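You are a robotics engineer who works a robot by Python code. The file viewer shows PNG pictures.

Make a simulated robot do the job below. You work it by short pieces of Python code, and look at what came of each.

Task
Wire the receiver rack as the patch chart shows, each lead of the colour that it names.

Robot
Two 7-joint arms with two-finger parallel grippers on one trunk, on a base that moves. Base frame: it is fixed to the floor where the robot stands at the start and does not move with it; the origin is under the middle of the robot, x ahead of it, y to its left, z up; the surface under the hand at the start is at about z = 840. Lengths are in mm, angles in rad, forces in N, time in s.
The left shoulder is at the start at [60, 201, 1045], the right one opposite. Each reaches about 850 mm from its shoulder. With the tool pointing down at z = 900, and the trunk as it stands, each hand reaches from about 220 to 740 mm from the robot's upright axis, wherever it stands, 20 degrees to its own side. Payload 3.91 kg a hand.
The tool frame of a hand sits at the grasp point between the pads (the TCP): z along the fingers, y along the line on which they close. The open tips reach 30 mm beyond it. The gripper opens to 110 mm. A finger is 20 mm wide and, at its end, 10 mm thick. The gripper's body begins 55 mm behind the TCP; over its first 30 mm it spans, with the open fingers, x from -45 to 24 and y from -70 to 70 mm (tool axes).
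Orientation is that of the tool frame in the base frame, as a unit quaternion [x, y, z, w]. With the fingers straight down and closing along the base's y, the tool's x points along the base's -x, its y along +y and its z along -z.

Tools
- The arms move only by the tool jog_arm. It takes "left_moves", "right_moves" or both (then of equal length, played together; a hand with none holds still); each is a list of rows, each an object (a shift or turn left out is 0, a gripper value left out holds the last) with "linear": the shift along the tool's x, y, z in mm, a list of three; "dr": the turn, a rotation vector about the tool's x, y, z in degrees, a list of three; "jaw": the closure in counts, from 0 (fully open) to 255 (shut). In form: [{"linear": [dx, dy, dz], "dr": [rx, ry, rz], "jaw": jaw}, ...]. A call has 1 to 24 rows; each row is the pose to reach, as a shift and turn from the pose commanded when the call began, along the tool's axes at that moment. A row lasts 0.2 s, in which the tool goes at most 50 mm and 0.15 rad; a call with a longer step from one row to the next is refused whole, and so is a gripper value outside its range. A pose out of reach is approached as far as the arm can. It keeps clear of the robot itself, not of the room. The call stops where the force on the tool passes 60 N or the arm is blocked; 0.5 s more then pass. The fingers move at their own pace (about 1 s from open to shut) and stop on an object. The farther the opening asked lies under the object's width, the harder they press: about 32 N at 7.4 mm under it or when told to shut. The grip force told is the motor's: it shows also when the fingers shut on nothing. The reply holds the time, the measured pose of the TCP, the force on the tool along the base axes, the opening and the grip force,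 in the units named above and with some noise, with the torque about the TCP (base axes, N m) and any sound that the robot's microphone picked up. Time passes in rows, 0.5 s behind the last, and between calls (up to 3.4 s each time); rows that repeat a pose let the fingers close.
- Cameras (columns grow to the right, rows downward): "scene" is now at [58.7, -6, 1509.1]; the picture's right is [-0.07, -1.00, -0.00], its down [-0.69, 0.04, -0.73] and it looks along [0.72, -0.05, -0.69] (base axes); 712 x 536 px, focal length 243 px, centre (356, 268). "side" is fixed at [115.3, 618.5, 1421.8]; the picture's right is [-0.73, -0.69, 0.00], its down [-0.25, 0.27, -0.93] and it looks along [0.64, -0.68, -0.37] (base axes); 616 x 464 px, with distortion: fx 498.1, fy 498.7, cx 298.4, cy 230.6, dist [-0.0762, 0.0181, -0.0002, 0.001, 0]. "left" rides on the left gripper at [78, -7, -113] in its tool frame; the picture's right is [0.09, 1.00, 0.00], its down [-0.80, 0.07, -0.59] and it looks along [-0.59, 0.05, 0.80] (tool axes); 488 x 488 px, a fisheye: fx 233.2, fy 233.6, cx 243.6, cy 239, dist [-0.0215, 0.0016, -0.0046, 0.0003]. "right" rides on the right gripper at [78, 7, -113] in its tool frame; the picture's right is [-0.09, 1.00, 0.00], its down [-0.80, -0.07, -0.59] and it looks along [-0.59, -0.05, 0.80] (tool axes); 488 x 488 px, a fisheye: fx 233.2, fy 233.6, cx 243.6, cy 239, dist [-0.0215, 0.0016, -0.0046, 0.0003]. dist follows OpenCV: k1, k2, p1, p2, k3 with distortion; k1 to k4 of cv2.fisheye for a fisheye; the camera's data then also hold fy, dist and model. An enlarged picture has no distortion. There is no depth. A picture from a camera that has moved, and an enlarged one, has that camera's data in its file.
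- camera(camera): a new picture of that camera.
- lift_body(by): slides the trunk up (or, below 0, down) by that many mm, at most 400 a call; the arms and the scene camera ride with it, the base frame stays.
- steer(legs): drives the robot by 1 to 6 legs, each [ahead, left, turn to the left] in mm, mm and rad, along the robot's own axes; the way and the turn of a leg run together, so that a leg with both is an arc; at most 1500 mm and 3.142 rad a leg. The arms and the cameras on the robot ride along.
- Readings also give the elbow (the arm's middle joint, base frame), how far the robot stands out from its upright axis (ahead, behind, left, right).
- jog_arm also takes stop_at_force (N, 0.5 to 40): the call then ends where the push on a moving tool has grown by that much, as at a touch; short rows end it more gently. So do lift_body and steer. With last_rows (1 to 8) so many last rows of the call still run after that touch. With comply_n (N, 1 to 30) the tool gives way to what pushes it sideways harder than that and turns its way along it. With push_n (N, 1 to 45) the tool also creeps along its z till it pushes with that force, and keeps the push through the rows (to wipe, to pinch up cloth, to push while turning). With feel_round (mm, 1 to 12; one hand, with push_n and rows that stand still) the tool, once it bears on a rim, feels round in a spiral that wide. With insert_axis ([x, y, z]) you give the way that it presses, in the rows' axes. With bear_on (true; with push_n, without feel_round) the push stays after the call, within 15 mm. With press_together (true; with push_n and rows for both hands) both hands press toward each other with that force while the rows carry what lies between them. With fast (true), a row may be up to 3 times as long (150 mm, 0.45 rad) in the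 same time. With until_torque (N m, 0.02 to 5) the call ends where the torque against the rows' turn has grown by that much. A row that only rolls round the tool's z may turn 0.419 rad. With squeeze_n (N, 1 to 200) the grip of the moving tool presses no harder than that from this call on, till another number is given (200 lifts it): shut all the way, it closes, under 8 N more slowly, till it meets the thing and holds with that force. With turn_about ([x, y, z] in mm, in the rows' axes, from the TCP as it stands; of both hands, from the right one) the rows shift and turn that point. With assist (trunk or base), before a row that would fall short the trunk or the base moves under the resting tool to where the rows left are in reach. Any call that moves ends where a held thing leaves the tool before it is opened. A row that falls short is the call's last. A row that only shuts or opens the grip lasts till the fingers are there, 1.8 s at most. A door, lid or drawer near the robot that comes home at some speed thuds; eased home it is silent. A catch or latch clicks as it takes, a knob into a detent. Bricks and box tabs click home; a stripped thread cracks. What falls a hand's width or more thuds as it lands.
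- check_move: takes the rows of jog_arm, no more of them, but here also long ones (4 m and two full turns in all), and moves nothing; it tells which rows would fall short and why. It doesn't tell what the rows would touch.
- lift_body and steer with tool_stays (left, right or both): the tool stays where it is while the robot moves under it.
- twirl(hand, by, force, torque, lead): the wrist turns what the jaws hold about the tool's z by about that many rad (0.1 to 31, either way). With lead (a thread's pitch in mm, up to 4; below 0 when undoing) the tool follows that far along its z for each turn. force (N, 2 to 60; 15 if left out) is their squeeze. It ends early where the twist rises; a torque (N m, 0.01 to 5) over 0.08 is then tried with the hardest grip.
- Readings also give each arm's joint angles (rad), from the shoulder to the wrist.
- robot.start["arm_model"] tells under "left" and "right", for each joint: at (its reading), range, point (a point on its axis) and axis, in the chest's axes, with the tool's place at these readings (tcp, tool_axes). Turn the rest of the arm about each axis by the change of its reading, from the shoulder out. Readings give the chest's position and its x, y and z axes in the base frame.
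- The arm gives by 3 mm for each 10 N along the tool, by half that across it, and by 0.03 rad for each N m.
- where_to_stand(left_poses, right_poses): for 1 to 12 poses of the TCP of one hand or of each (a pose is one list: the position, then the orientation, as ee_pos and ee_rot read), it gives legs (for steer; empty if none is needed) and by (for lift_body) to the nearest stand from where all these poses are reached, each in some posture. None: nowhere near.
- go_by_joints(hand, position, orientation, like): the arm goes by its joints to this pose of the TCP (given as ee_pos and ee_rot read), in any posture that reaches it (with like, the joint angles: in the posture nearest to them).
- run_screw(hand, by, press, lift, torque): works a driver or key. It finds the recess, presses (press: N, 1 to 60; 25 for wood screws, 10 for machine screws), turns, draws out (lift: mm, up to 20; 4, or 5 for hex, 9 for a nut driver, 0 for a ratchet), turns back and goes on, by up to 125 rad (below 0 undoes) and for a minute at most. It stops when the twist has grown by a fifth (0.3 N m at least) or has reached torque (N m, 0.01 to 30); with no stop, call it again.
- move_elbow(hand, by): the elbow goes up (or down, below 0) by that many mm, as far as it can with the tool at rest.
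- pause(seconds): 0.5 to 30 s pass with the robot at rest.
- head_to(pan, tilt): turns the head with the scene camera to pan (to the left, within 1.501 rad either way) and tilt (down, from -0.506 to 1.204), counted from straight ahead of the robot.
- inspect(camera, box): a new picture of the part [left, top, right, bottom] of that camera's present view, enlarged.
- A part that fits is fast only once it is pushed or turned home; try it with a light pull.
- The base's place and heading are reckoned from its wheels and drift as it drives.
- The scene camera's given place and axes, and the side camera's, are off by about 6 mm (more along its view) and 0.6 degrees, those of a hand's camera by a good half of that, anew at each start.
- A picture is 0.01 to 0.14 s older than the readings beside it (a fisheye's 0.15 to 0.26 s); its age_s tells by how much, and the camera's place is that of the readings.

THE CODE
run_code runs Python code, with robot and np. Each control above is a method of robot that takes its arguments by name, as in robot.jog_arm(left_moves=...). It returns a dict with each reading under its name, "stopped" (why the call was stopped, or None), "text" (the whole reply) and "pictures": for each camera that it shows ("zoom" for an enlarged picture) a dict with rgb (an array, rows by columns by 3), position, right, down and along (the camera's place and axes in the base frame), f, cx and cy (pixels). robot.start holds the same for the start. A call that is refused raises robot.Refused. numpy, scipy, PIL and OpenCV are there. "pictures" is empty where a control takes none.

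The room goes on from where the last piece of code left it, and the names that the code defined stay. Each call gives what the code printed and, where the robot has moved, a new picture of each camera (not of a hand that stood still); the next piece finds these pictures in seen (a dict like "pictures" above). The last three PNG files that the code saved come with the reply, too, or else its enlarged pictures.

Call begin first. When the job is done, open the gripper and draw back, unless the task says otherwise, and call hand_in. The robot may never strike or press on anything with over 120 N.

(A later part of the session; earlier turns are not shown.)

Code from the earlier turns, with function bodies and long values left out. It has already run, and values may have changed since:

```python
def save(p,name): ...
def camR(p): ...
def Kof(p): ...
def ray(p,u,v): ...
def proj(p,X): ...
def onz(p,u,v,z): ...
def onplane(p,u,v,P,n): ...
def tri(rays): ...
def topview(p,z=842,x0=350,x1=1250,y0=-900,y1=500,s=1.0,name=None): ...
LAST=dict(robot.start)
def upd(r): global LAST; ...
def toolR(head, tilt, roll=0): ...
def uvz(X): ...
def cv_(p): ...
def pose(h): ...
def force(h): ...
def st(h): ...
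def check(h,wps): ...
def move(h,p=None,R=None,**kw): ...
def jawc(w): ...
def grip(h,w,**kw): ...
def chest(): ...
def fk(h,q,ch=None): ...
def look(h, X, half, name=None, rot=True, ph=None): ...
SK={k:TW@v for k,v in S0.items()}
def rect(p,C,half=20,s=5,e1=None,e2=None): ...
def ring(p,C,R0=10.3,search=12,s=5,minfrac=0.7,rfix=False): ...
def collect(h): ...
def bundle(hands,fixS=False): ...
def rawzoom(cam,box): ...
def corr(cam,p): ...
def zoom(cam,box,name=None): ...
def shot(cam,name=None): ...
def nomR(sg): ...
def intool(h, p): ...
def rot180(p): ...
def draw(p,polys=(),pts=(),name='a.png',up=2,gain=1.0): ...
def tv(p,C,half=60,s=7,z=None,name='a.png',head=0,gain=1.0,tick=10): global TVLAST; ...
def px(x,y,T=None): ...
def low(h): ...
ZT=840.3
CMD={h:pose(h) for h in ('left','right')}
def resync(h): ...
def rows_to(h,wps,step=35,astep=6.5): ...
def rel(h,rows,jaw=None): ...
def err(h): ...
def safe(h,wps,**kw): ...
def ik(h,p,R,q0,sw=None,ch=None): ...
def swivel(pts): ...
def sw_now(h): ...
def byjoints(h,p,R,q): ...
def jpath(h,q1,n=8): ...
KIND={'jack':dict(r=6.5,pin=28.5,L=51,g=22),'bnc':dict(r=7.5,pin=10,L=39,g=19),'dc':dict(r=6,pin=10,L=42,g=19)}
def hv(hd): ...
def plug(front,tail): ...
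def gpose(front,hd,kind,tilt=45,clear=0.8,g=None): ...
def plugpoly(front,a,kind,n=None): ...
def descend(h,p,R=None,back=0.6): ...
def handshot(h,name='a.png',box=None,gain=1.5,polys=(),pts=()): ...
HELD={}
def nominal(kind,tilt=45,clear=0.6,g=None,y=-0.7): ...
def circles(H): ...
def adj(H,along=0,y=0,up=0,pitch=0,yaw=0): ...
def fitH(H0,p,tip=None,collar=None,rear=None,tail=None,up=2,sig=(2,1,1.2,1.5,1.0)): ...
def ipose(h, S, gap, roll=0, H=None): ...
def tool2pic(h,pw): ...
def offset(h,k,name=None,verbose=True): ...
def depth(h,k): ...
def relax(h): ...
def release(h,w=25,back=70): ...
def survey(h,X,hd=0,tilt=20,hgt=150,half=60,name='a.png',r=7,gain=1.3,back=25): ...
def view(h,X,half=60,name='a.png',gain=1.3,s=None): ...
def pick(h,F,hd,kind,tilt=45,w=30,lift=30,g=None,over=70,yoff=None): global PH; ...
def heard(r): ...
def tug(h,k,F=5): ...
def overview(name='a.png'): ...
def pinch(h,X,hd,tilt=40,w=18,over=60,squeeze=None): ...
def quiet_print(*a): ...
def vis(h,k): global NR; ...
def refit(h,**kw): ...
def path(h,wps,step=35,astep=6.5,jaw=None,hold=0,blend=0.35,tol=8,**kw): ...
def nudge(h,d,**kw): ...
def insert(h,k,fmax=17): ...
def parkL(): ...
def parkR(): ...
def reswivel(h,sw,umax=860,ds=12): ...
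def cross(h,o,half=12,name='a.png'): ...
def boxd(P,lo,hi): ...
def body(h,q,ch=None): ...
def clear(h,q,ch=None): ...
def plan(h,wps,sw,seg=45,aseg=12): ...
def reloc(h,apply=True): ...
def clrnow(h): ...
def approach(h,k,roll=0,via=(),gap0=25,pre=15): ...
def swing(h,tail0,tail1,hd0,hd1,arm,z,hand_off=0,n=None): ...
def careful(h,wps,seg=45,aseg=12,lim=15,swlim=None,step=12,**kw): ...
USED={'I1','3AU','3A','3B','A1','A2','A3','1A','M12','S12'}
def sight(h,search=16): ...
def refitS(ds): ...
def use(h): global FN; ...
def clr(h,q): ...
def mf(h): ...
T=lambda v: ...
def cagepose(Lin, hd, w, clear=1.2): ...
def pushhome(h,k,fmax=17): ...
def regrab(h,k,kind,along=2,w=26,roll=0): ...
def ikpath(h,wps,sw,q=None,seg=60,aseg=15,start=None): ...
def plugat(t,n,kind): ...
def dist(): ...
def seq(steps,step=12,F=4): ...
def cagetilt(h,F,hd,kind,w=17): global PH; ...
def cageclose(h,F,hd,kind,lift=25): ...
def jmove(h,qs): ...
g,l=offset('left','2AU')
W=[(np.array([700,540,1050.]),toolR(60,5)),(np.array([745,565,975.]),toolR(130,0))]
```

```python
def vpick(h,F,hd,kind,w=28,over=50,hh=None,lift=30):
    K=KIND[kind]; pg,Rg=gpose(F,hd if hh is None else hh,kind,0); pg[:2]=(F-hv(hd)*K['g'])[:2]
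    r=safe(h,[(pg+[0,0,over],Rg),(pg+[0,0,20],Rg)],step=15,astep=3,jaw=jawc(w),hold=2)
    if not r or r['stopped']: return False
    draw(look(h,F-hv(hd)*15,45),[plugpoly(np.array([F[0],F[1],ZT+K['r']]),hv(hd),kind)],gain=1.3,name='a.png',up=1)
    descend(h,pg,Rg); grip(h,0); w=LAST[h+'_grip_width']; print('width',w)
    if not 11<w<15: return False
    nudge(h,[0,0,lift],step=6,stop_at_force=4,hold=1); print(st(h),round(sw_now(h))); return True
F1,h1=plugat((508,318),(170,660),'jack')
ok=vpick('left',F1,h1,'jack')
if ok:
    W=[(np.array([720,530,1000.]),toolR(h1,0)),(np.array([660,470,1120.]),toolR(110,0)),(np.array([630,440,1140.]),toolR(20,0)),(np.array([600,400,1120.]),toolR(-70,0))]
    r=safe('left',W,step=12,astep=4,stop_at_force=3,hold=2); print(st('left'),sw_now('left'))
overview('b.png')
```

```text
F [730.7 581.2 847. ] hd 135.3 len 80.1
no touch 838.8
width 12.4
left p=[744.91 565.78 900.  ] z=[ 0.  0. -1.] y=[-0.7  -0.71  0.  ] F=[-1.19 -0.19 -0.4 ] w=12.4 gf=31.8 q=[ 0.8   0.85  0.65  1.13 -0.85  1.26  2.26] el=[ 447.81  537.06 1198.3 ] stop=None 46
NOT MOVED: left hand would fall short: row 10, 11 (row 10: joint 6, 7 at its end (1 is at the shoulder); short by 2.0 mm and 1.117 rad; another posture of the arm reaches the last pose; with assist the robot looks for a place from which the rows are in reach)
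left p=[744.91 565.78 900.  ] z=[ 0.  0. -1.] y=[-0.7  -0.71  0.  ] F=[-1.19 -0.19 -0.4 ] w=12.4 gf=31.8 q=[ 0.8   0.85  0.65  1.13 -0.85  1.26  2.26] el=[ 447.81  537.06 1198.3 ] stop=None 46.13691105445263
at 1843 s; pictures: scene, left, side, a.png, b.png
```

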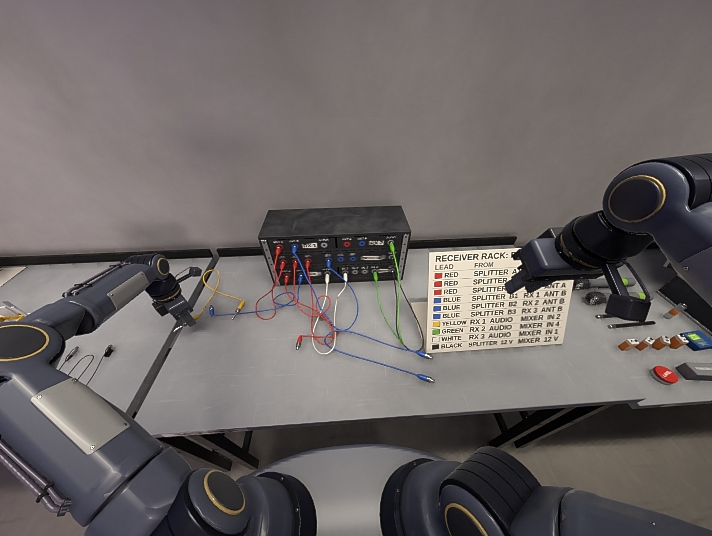

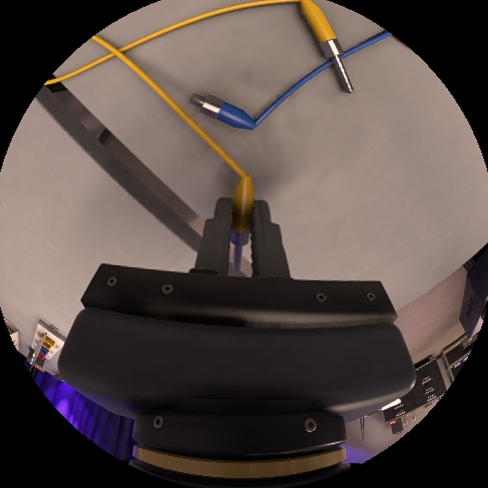

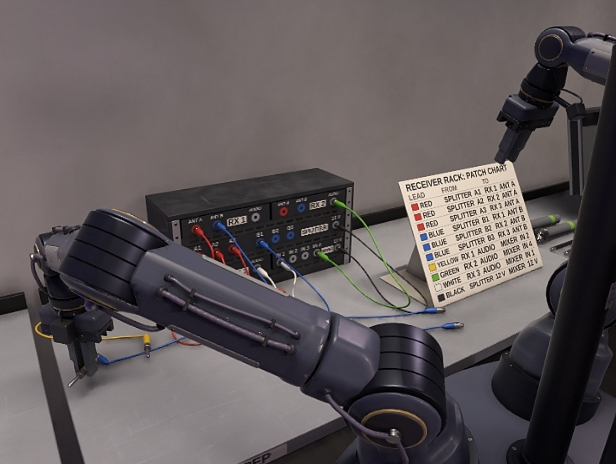

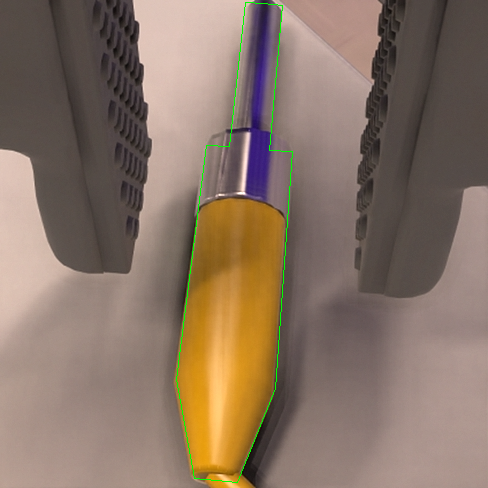

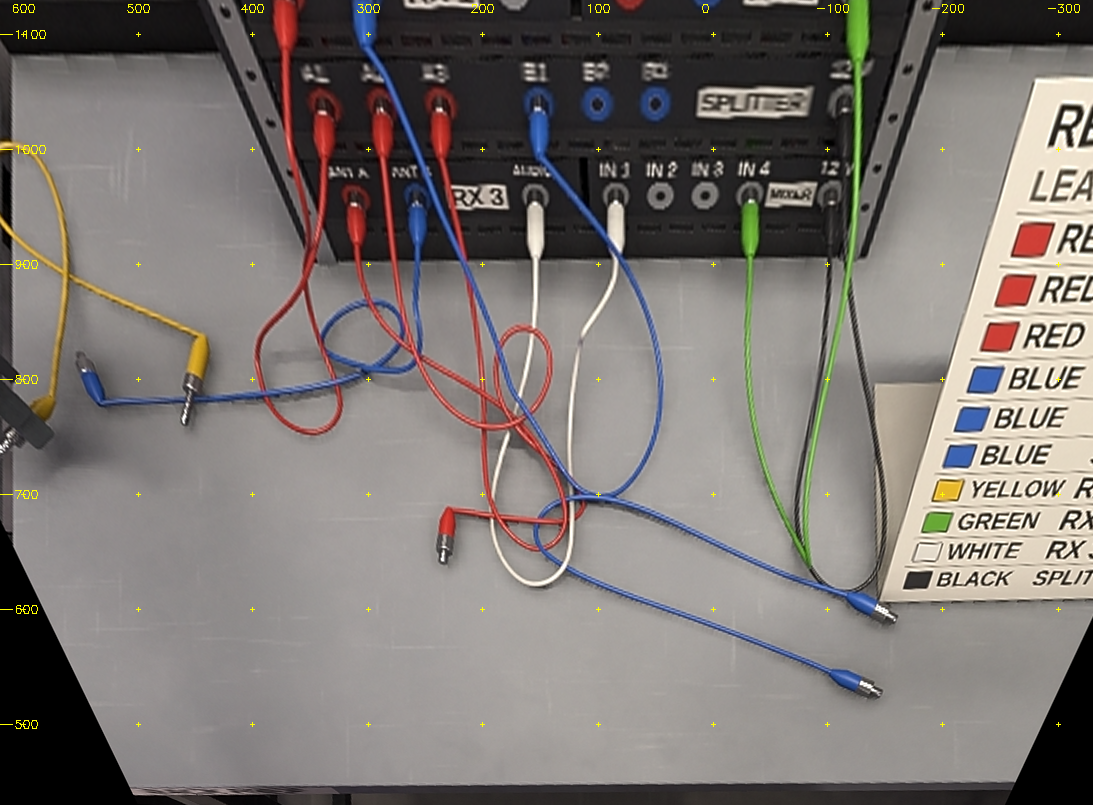

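```python
r=safe('left',W[:3],step=12,astep=4,stop_at_force=3); print(st('left'),sw_now('left'))
if r and not r['stopped']:
    r=safe('left',W[3:],step=12,astep=4,stop_at_force=3,hold=2); print(st('left'),sw_now('left'))
overview('b.png')
```

```text
left p=[ 627.65  440.7  1139.9 ] z=[ 0.  0. -1.] y=[-0.34  0.94 -0.  ] F=[-0.22  0.46  0.2 ] w=12.4 gf=31.4 q=[ 1.08  0.3   1.25  1.46 -0.63  1.63  0.48] el=[ 319.65  482.34 1326.5 ] stop=None 47.721452237965316
left p=[ 599.25  399.27 1119.9 ] z=[-0. -0. -1.] y=[ 0.94  0.34 -0.  ] F=[ 0.27  0.17 -0.9 ] w=12.4 gf=31.9 q=[ 1.27  0.46  1.68  1.66 -0.77  1.69 -0.8 ] el=[ 313.81  525.92 1289.  ] stop=None 62.30751809042897
at 1865 s; pictures: scene, left, side, b.png
```

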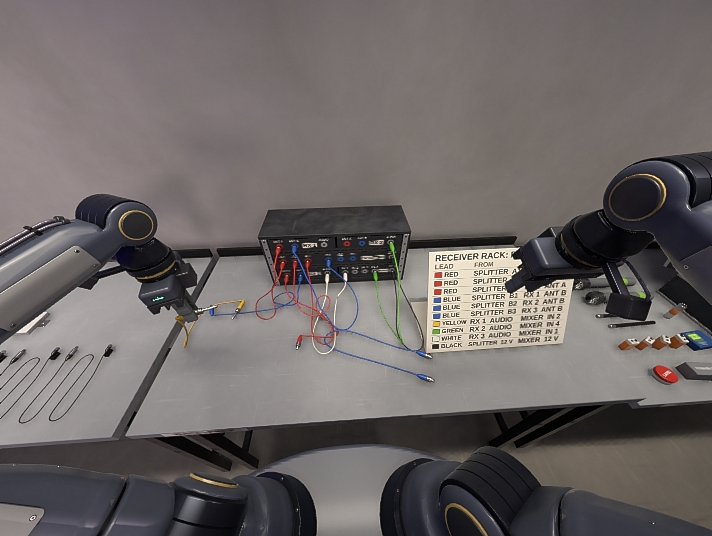

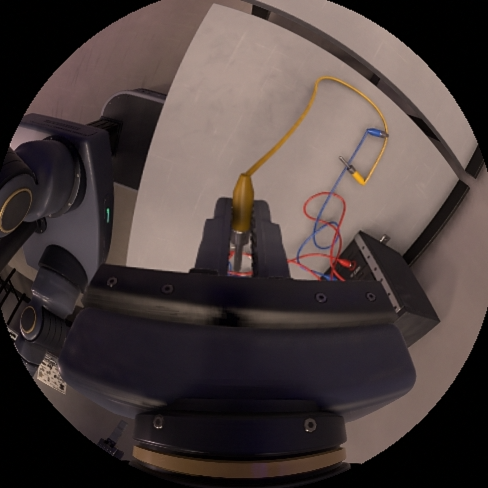

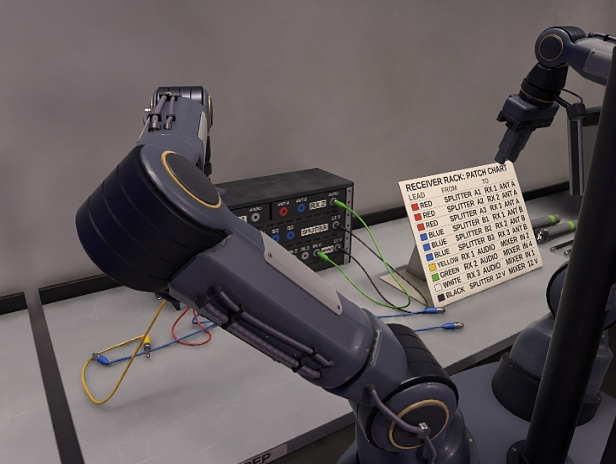

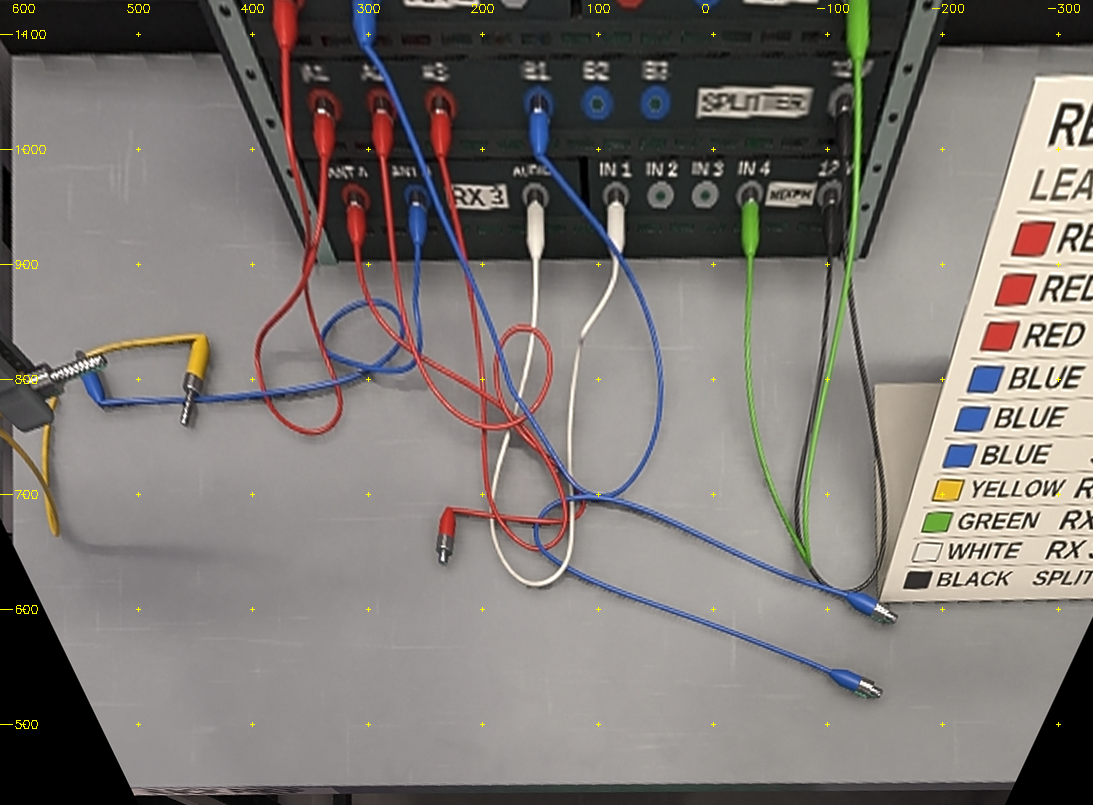

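```python
upd(robot.move_elbow(hand='left',by=60)); resync('left'); print(sw_now('left'))
FY=np.array([560,255,0.]); hy=-75
pv,Rv=gpose(FY,hy,'jack',0)
print(check('left',[(pv+[0,0,50],Rv),(pv,Rv)]+[gpose(FY,hy,'jack',t) for t in (15,30,45)])[:200])
W=[(np.array([630,340,1270.]),toolR(-70,0)),(np.array([590,280,1230.]),toolR(-75,0)),(pv+[0,0,150],Rv),(pv+[0,0,15],Rv)]
r=safe('left',W,step=12,astep=4,stop_at_force=3,hold=1); print(st('left'),sw_now('left'))
if r and not r['stopped']: descend('left',pv,Rv,back=0.5)
overview('b.png')
```

```text
41.78297940000535
every row is in reach
left p=[555.64 278.49 886.4 ] z=[ 0. -0. -1.] y=[0.97 0.26 0.  ] F=[-0.34  0.12  0.5 ] w=12.4 gf=32.1 q=[ 0.47  0.5   0.65  2.25 -0.98  0.81 -0.38] el=[ 415.55  459.1  1307.3 ] stop=None 37.11791735638201
STOPPED stopped in row 10 (left hand): the force on the tool changed by as much as 
touch 840.1
at 1896 s; pictures: scene, left, side, b.png
```

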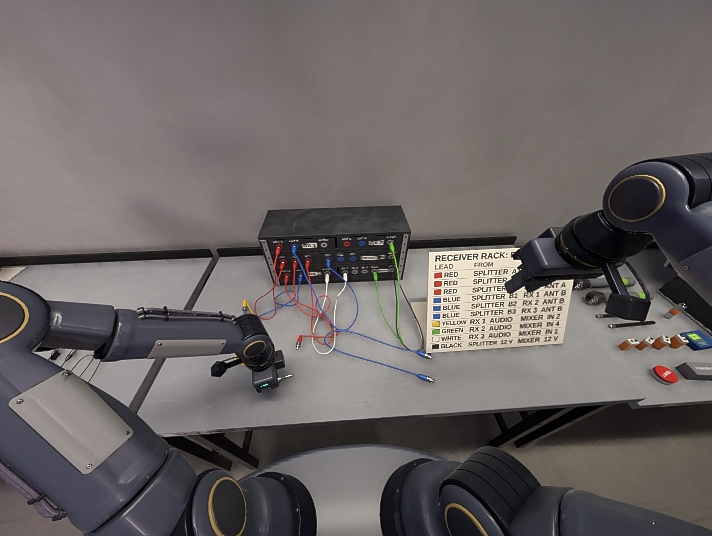

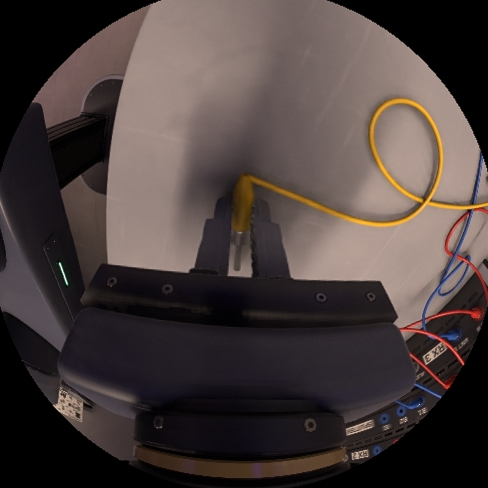

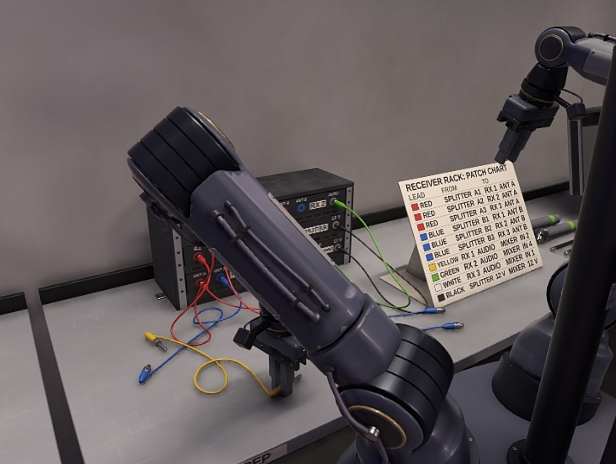

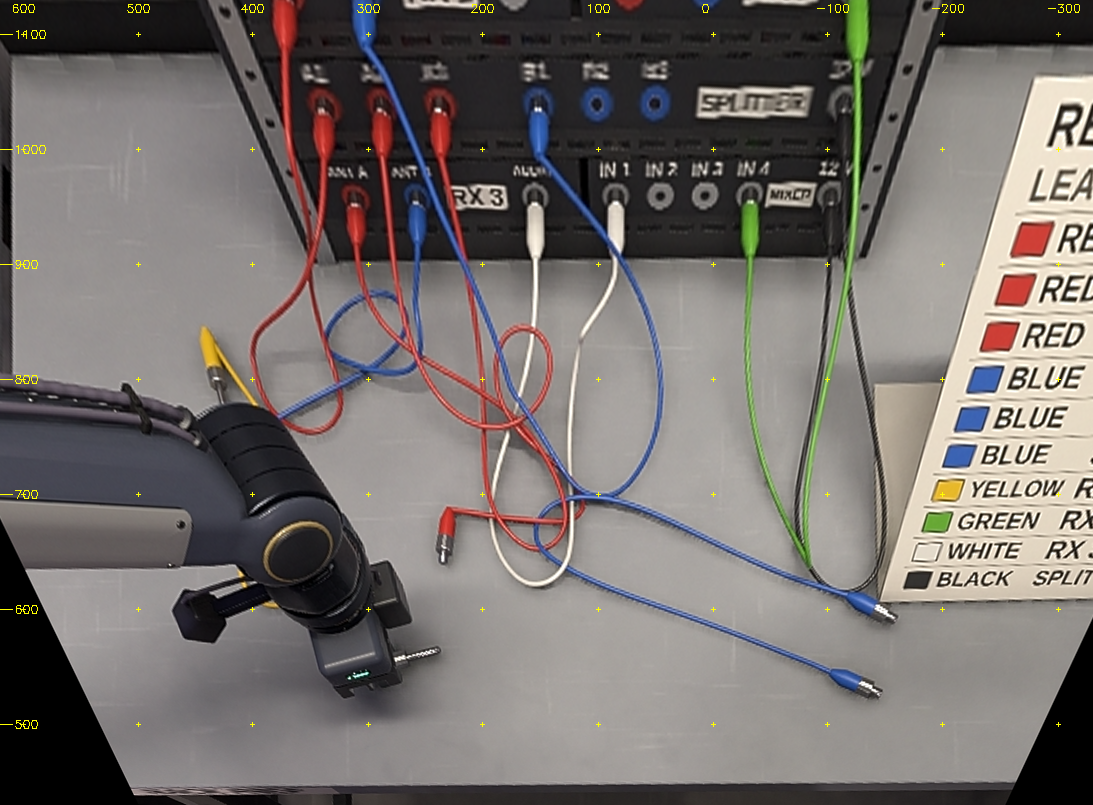

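```python
r=cagetilt('left',FY,hy,'jack')
```

```text
left p=[551.69 287.3  870.3 ] z=[ 0.18 -0.68 -0.71] y=[0.97 0.26 0.  ] F=[-0.1  -0.85 -0.5 ] w=16.6 gf=0.1 q=[ 1.42  0.85  1.11  2.25 -0.59  0.53 -1.3 ] el=[ 309.95  599.48 1178.5 ] stop=None 60 chart 456(5) rack 292(5) 842.0
at 1902 s; pictures: scene, left, side, b.png
```

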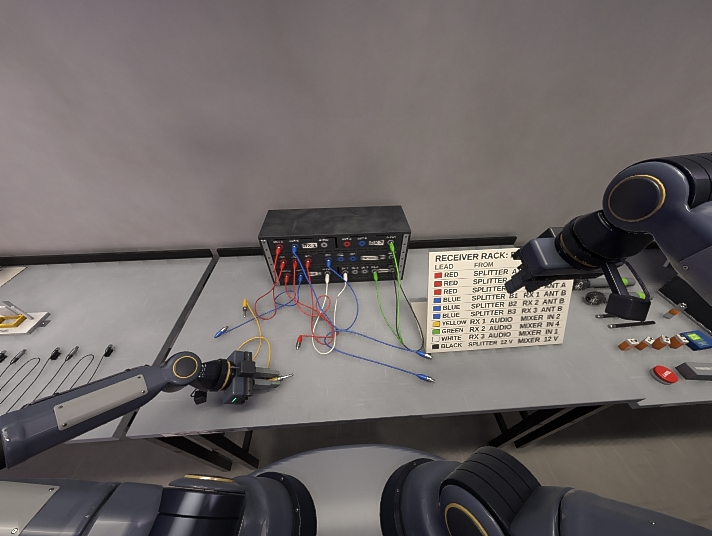

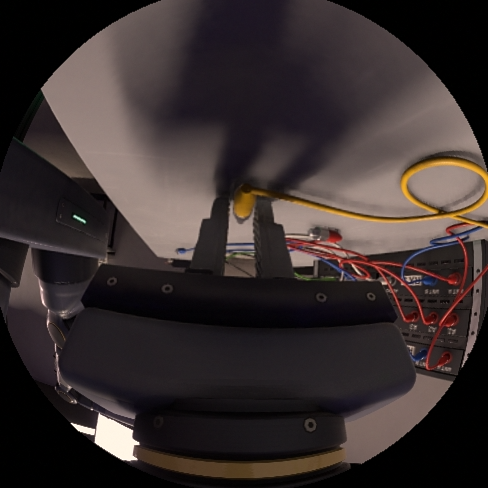

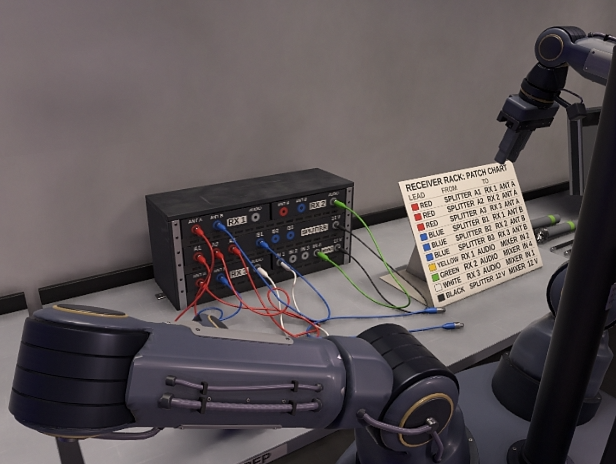

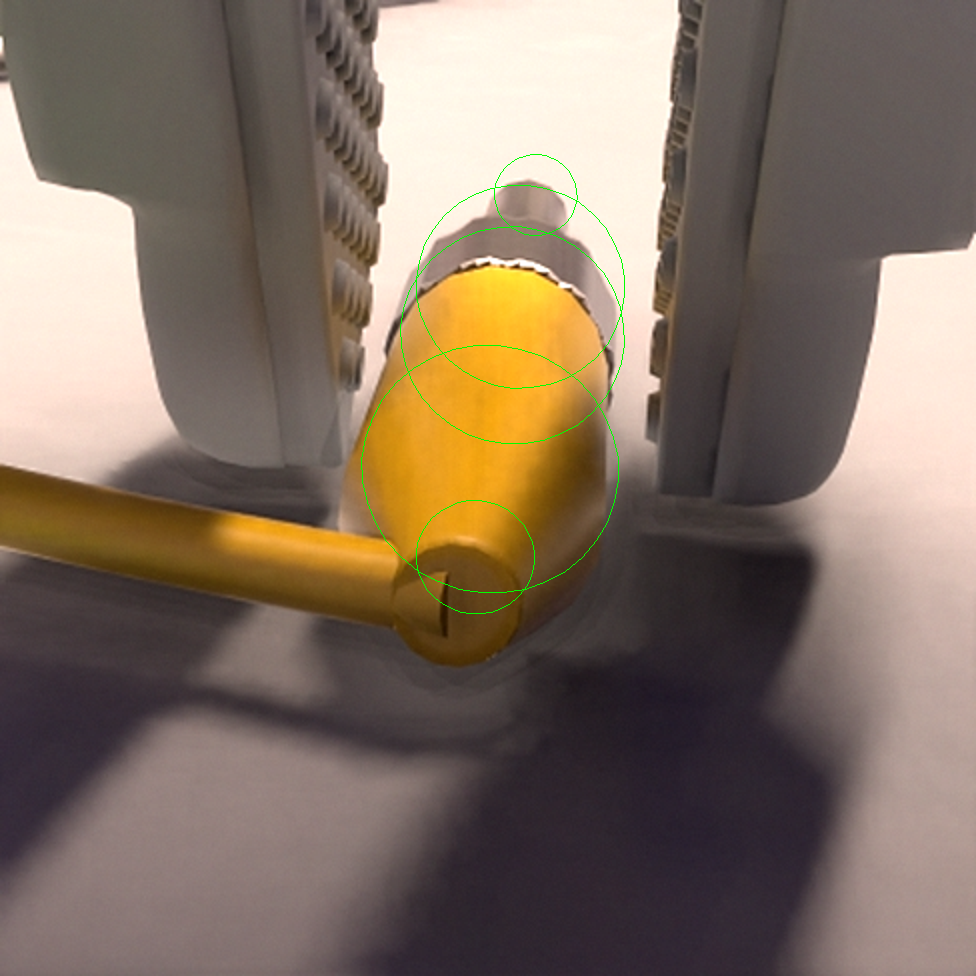

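```python
cageclose('left',FY-hv(hy)*2.5,hy,'jack')
W=[(np.array([565,310,1000.]),toolR(-65,45)),(np.array([590,420,1200.]),toolR(-35,45)),(np.array([590,480,1340.]),toolR(-20,50))]
ikpath('left',W,40); 
r=safe('left',W,step=12,astep=3,stop_at_force=3,hold=2); print(st('left'),sw_now('left'))
overview('a.png')
```

```text
STOPPED stopped in row 5 (left hand): the force on the tool changed by as much as w
touch 839.2
width 12.4
left end q [ 2.23  0.13  2.02  1.02  0.11  1.5  -0.74] err 53.8 min clr [475. 283.]
left p=[ 589.81  478.66 1342.2 ] z=[ 0.72 -0.26 -0.64] y=[0.34 0.94 0.01] F=[-0.19 -0.46  0.5 ] w=12.4 gf=31.9 q=[ 1.97  0.54  2.46  1.32 -0.61  1.43 -0.26] el=[ 203.11  538.65 1271.8 ] stop=None 93.0411537661629
at 1928 s; pictures: scene, left, side, a.png
```

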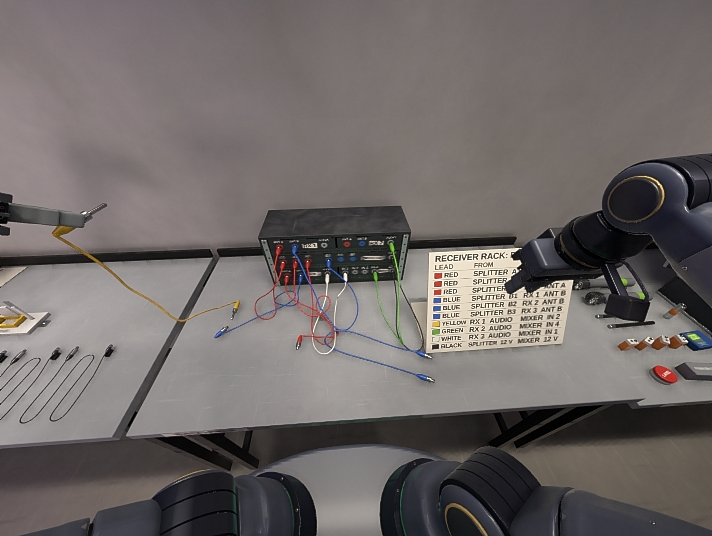

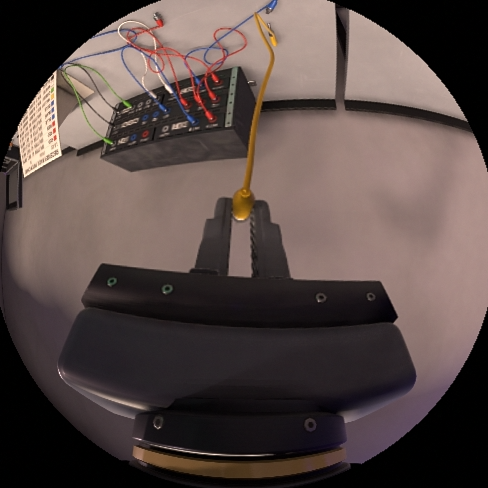

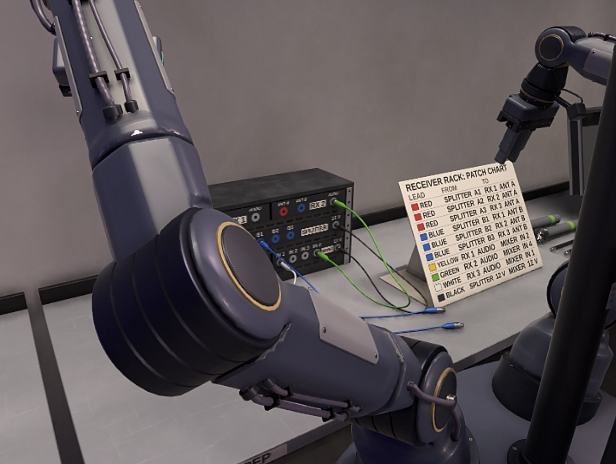

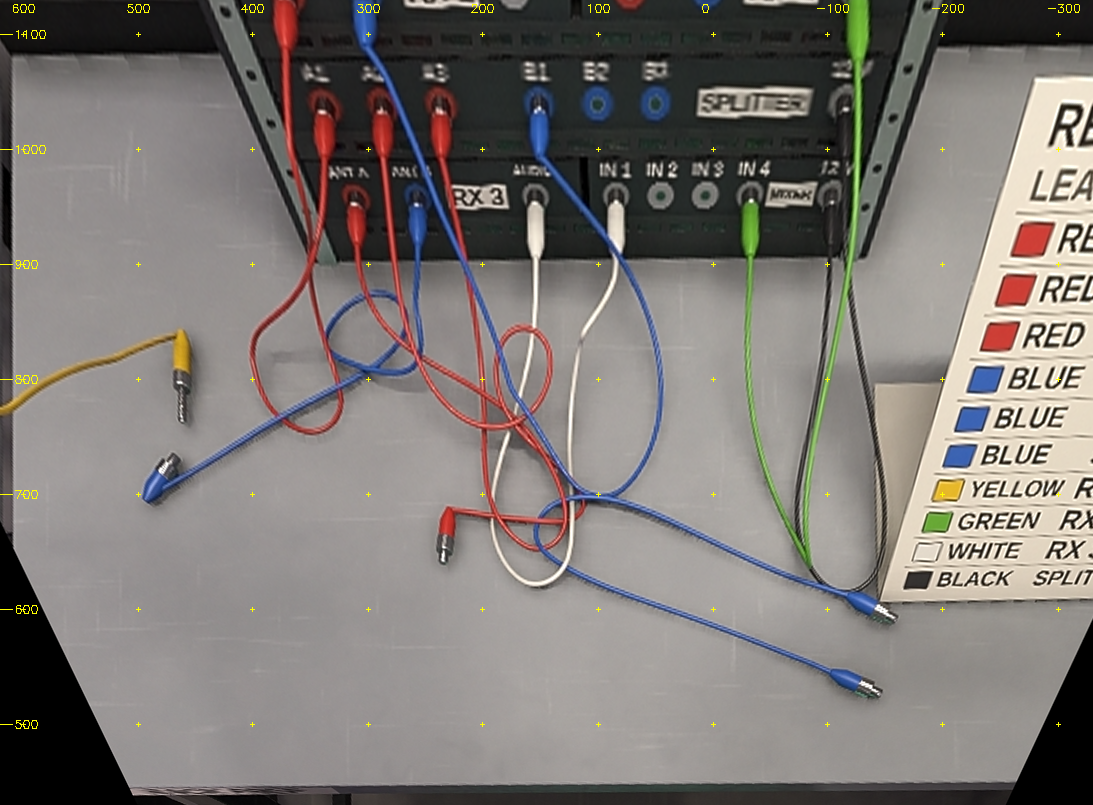

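```python
use('left')
ok=careful('left',[(np.array([640,380,1260.]),toolR(-15,45))],step=15,lim=25,stop_at_force=3)
upd(robot.move_elbow(hand='left',by=80)); resync('left'); print(sw_now('left'))
ok=careful('left',[(np.array([700,200,1160.]),toolR(-5,45)),(np.array([735,50,1060.]),toolR(0,45))],step=15,lim=25,stop_at_force=3)
if sw_now('left')>42: upd(robot.move_elbow(hand='left',by=50)); resync('left'); print(sw_now('left'))
ok=careful('left',[(np.array([745,15,960.]),toolR(0,45)),(np.array([765,15,922.]),toolR(0,45)),(np.array([790,36,921.]),toolR(0,45))],step=10,lim=25,stop_at_force=3)
nudge('left',[0,0,0.1],hold=2)
PH=handshot('left','b.png',polys=circles(HELD['left']))
```

```text
left p=[ 638.85  379.39 1259.1 ] z=[ 0.68 -0.18 -0.71] y=[ 0.26  0.97 -0.  ] F=[ 0.49  0.12 -0.1 ] w=12.4 gf=32.1 q=[ 1.85  0.46  2.37  1.67 -0.75  1.17  0.13] el=[ 229.43  525.34 1289.3 ] stop=None 72 chart 531(5) rack 376(5)
55.94871052147757
left p=[ 734.57   51.82 1060.6 ] z=[ 0.71  0.   -0.71] y=[-0.  1. -0.] F=[-1.12 -0.07 -0.3 ] w=12.4 gf=31.5 q=[ 1.83 -0.79  2.28  1.73 -0.4   0.41  0.94] el=[ 332.8   151.45 1359.1 ] stop=None -17 chart 132(5) rack 194(5)
left p=[791.34  37.05 920.5 ] z=[ 0.71 -0.   -0.71] y=[-0.  1. -0.] F=[ 0.17 -0.68  0.2 ] w=12.4 gf=31.9 q=[ 2.02 -1.17  2.33  1.62 -0.3   0.12  1.01] el=[ 412.84   71.27 1273.2 ] stop=None -26 chart 106(6) rack 131(5)
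at 1973 s; pictures: scene, left, side, b.png
```

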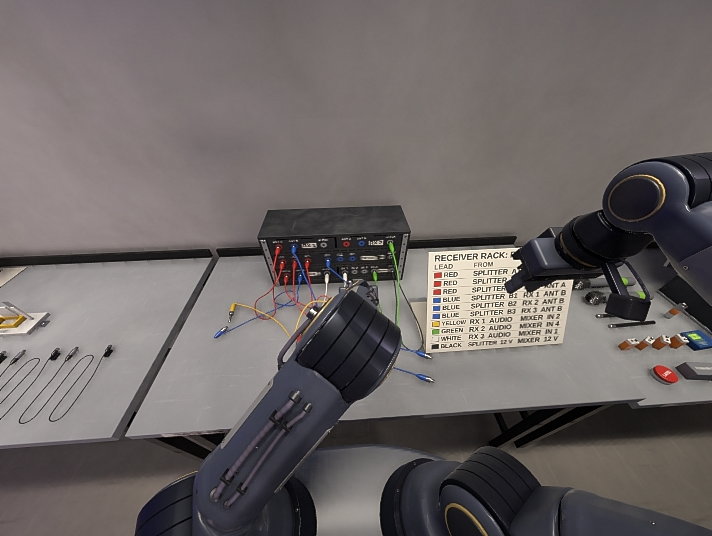

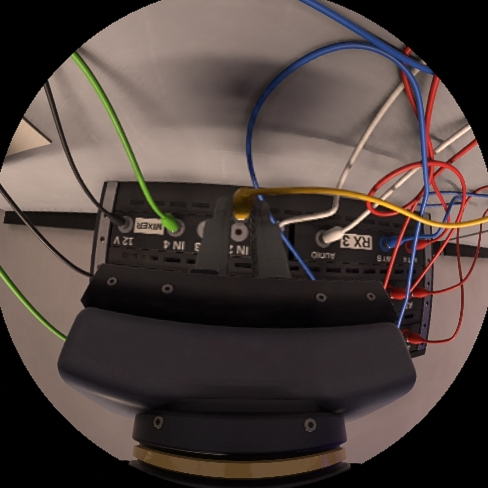

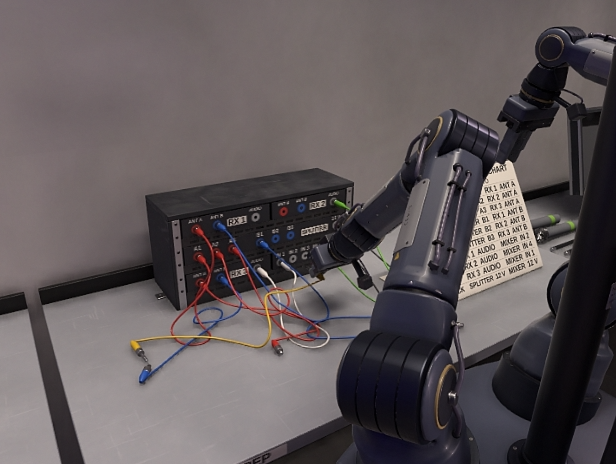

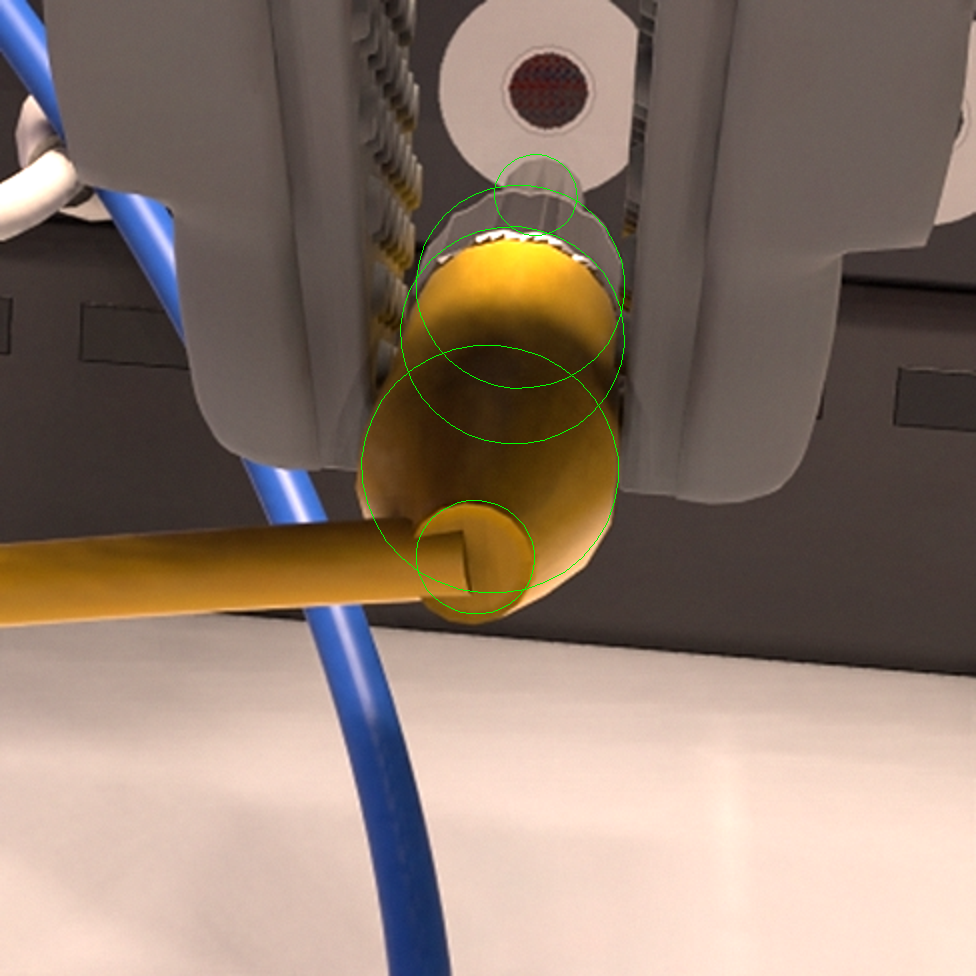

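```python
refit('left',tip=(540,157),collar=(520,190),rear=(511,232),tail=(474,563))
p,R=ipose('left',SK['I2'],-31.5)
for s in (-35,-26,-15): ikpath('left',[(p,R)],s,seg=15)
print(check('left',[(p,R)])[:200])
ok=approach('left','I2',pre=5)
print(clrnow('left'))
```

```text
adj along,y,up,pitch,yaw [ 0.12 -0.   -0.32  0.05 -0.19] res [-0.7   0.34  0.47 -0.3   0.55 -0.23 -0.33  0.16]
left end q [ 2.17 -1.34  2.2   1.28  0.53  0.28  0.24] err 0.0 min clr [109.  43.]
left end q [ 2.23 -1.27  2.35  1.28  0.05  0.25  0.6 ] err 0.0 min clr [109.  43.]
left end q [ 2.23 -1.22  2.44  1.34 -0.38  0.24  0.98] err 14.9 min clr [109.  57.]
every row is in reach
I2 gap 25.2 lat [0.5  1.15] frac 0.61 nb 2 [0.2  1.04] axis err deg [-0.01  0.05]
I2 gap 10.6 lat [ 0.19 -0.12] frac 0.51 nb 3 [ 0.04 -0.28] axis err deg [0.04 0.03]
I2 gap 1.6 lat [ 0.05 -0.89] frac 0.39 nb 3 [ 0.27 -1.08] axis err deg [-0.01  0.  ]
I2 gap 2.3 lat [-0.05 -0.  ] frac 0.43 nb 3 [ 0.02 -0.15] axis err deg [ 0.1  -0.08]
left p=[840.72  38.27 919.1 ] z=[ 0.71  0.   -0.71] y=[0.   1.   0.01] F=[ 0.02 -0.1  -0.1 ] w=12.4 gf=31.3 q=[ 2.18 -1.19  2.42  1.44 -0.41  0.2   1.03] el=[ 456.04   87.32 1260.6 ] stop=None -21
chart 118(6) rack 83(5)
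at 1977 s; pictures: scene, left, side, a.png
```

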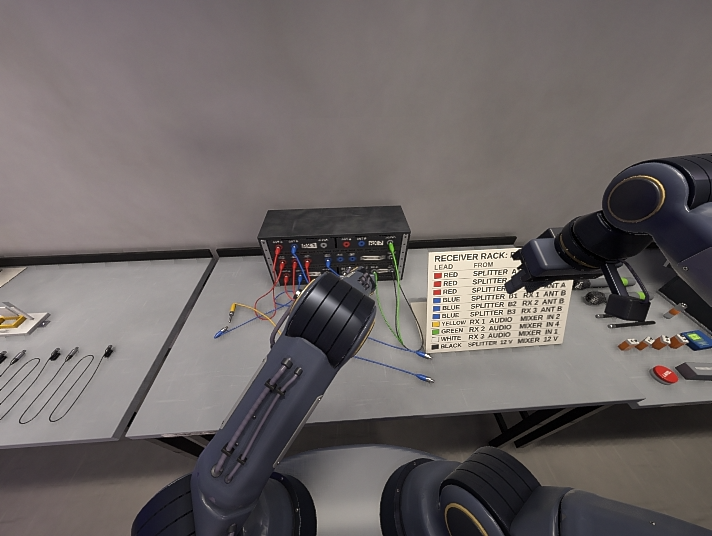

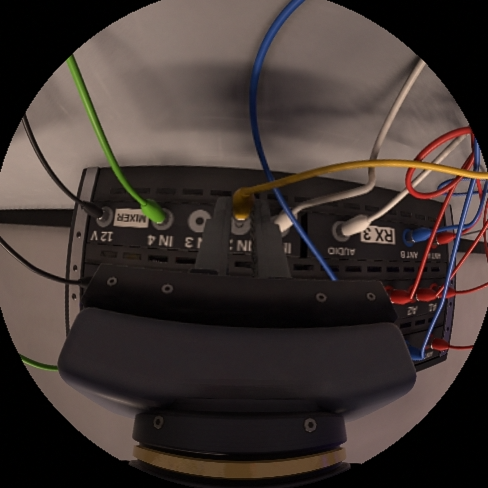

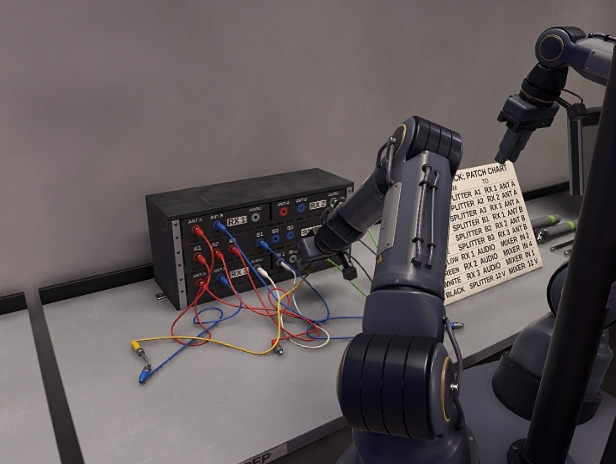

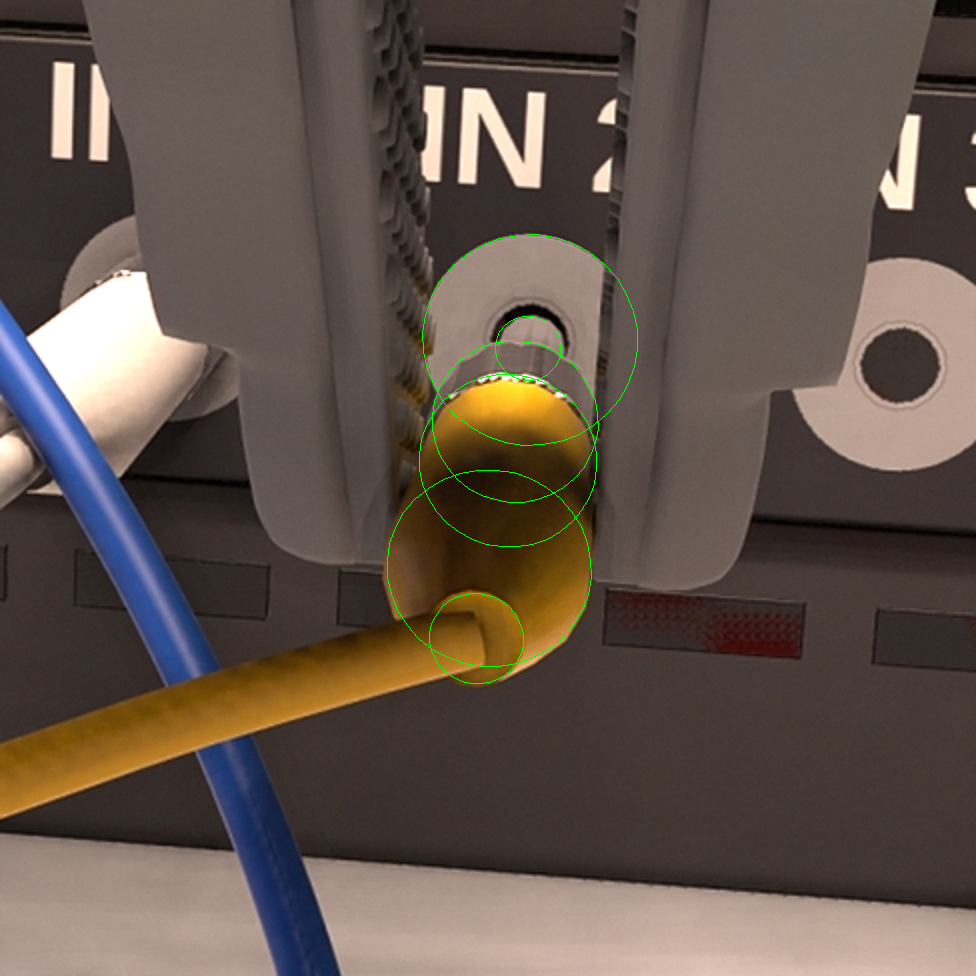

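```python
if insert('left','I2'): tug('left','I2')
print(st('left'),sw_now('left'),clrnow('left'))
PH=handshot('left','b.png',polys=circles(HELD['left']))
```

```text
entry 6.55 [-0.66  0.16 -0.36]
mid 14.77 [-3.13  0.27 -0.12]
18.08 [-6.38  0.74  0.56]
19.37 [-9.66  1.03  0.28]
20.18 [-11.08   0.45  -1.03]
22.59 [-8.96  0.8  -0.02]
24.86 [-9.35  1.57  1.18]
26.8 [-9.04  1.42  0.94]
>> heard: snap
28.93 [-8.78  0.67  1.28]
29.68 [-10.11  -0.09   0.81]
30.46 [-14.13   1.79   0.44]
30.39 [-19.03   0.84  -1.08]
tug 30.43 -> 30.41 [ 4.79 -1.31 -4.41]
left p=[875.07  36.96 917.7 ] z=[ 0.7   0.   -0.71] y=[0.   1.   0.01] F=[ 4.49 -1.04 -3.8 ] w=12.4 gf=31.9 q=[ 2.24 -1.25  2.38  1.29 -0.09  0.25  0.71] el=[ 476.6    84.22 1237.6 ] stop=None -23.655316788487923 chart 127(3) rack 47(5)
at 2002 s; pictures: scene, left, side, b.png
```

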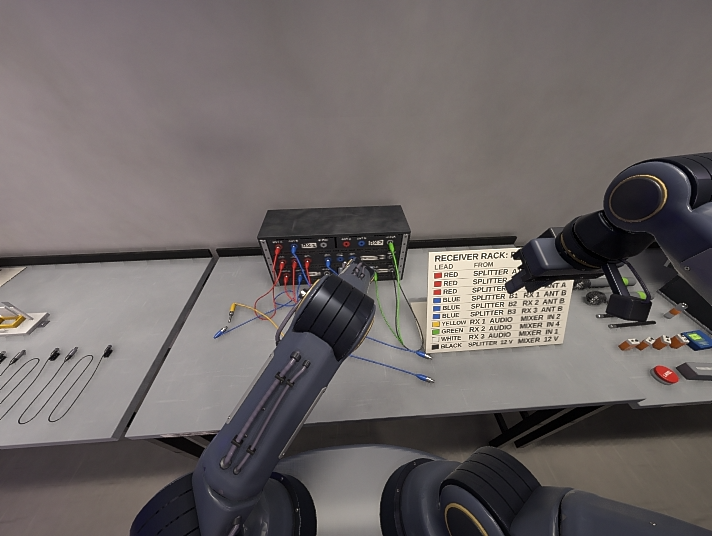

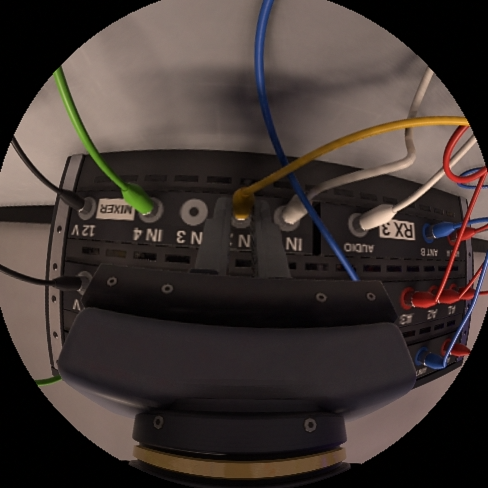

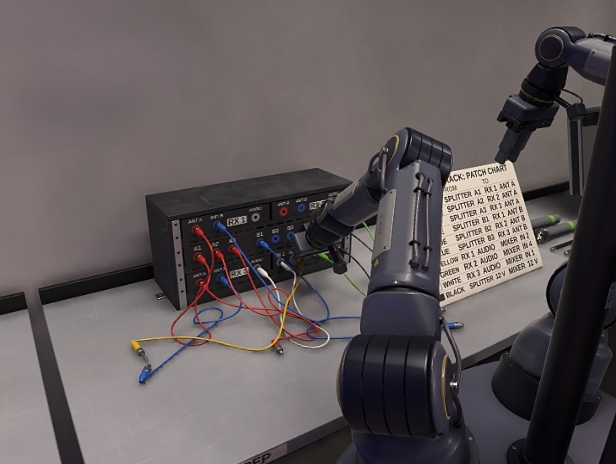

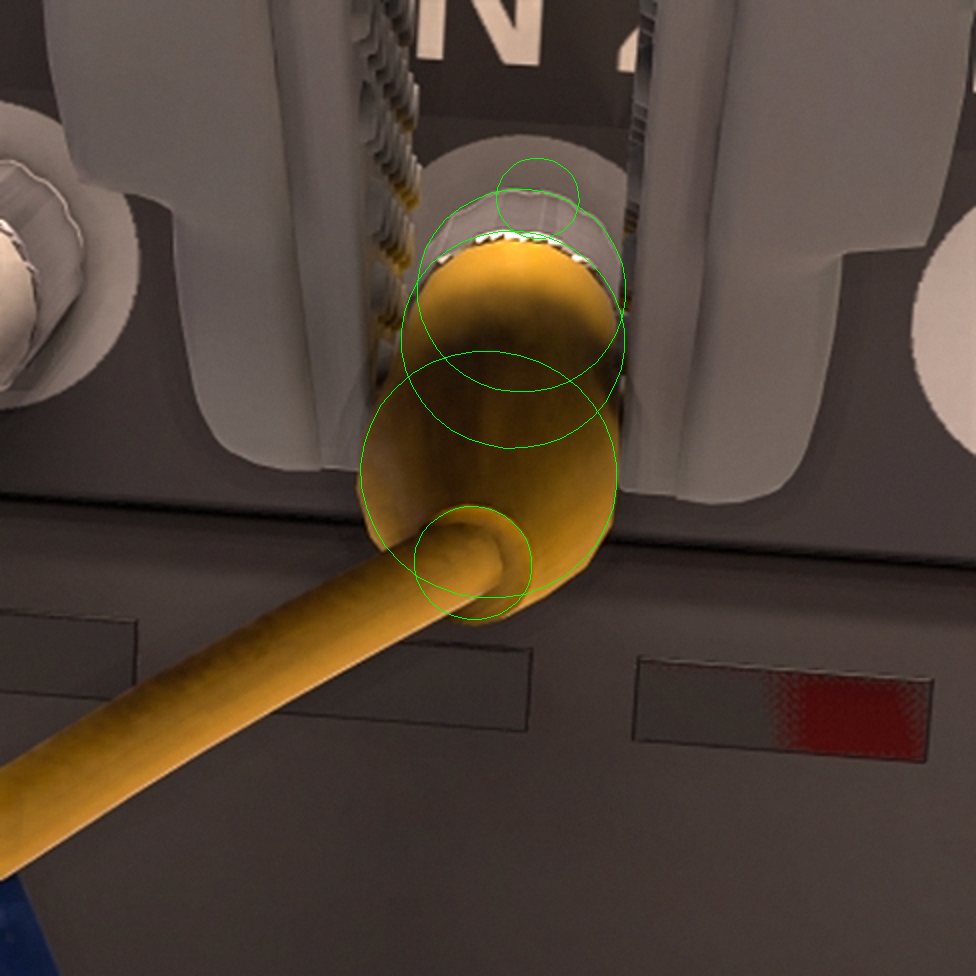

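```python
release('left',w=20); USED.add('I2')
ok=careful('left',[(np.array([770,50,1040.]),toolR(0,38)),(np.array([730,200,1130.]),toolR(0,25)),(np.array([700,400,1150.]),toolR(0,20))],step=20,lim=25,stop_at_force=5)
q0=np.array(LAST['left_joint angles']); p,R=CMD['left']
qT,e=ik('left',p,R,np.array([0.44,0.39,0.38,1.5,-0.53,1.1,-0.04]),30); print(q0,qT,e)
for t in np.linspace(0,1,7):
    q=q0+(qT-q0)*t; o=fk('left',q); print(round(t,2),np.round(o[0]),np.round(o[2][3]),np.round(clr('left',q)))
```

```text
left p=[ 700.24  400.61 1148.8 ] z=[ 0.34  0.   -0.94] y=[-0.01  1.   -0.  ] F=[ 0.58 -0.27  0.1 ] w=19.4 gf=0.0 q=[ 2.14 -0.33  1.82  1.52  0.09  1.1  -0.32] el=[ 335.23  311.2  1386.5 ] stop=None 1 chart 485(5) rack 237(5)
[ 2.14 -0.33  1.82  1.52  0.09  1.1  -0.32] [ 0.35  0.15  0.39  1.51 -0.43  1.16  0.07] 8.176145384210474e-05
0.0 [ 699.  400. 1150.] [ 332.  311. 1385.] [485. 235.]
0.17 [ 683.  407. 1190.] [ 295.  324. 1388.] [504. 275.]
0.33 [ 671.  416. 1211.] [ 271.  348. 1385.] [522. 301.]
0.5 [ 668.  424. 1212.] [ 263.  376. 1379.] [533. 307.]
0.67 [ 673.  426. 1199.] [ 270.  401. 1371.] [531. 294.]
0.83 [ 685.  418. 1176.] [ 291.  417. 1365.] [515. 266.]
1.0 [ 700.  400. 1150.] [ 319.  419. 1361.] [485. 234.]
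at 2033 s; pictures: scene, left, side
```

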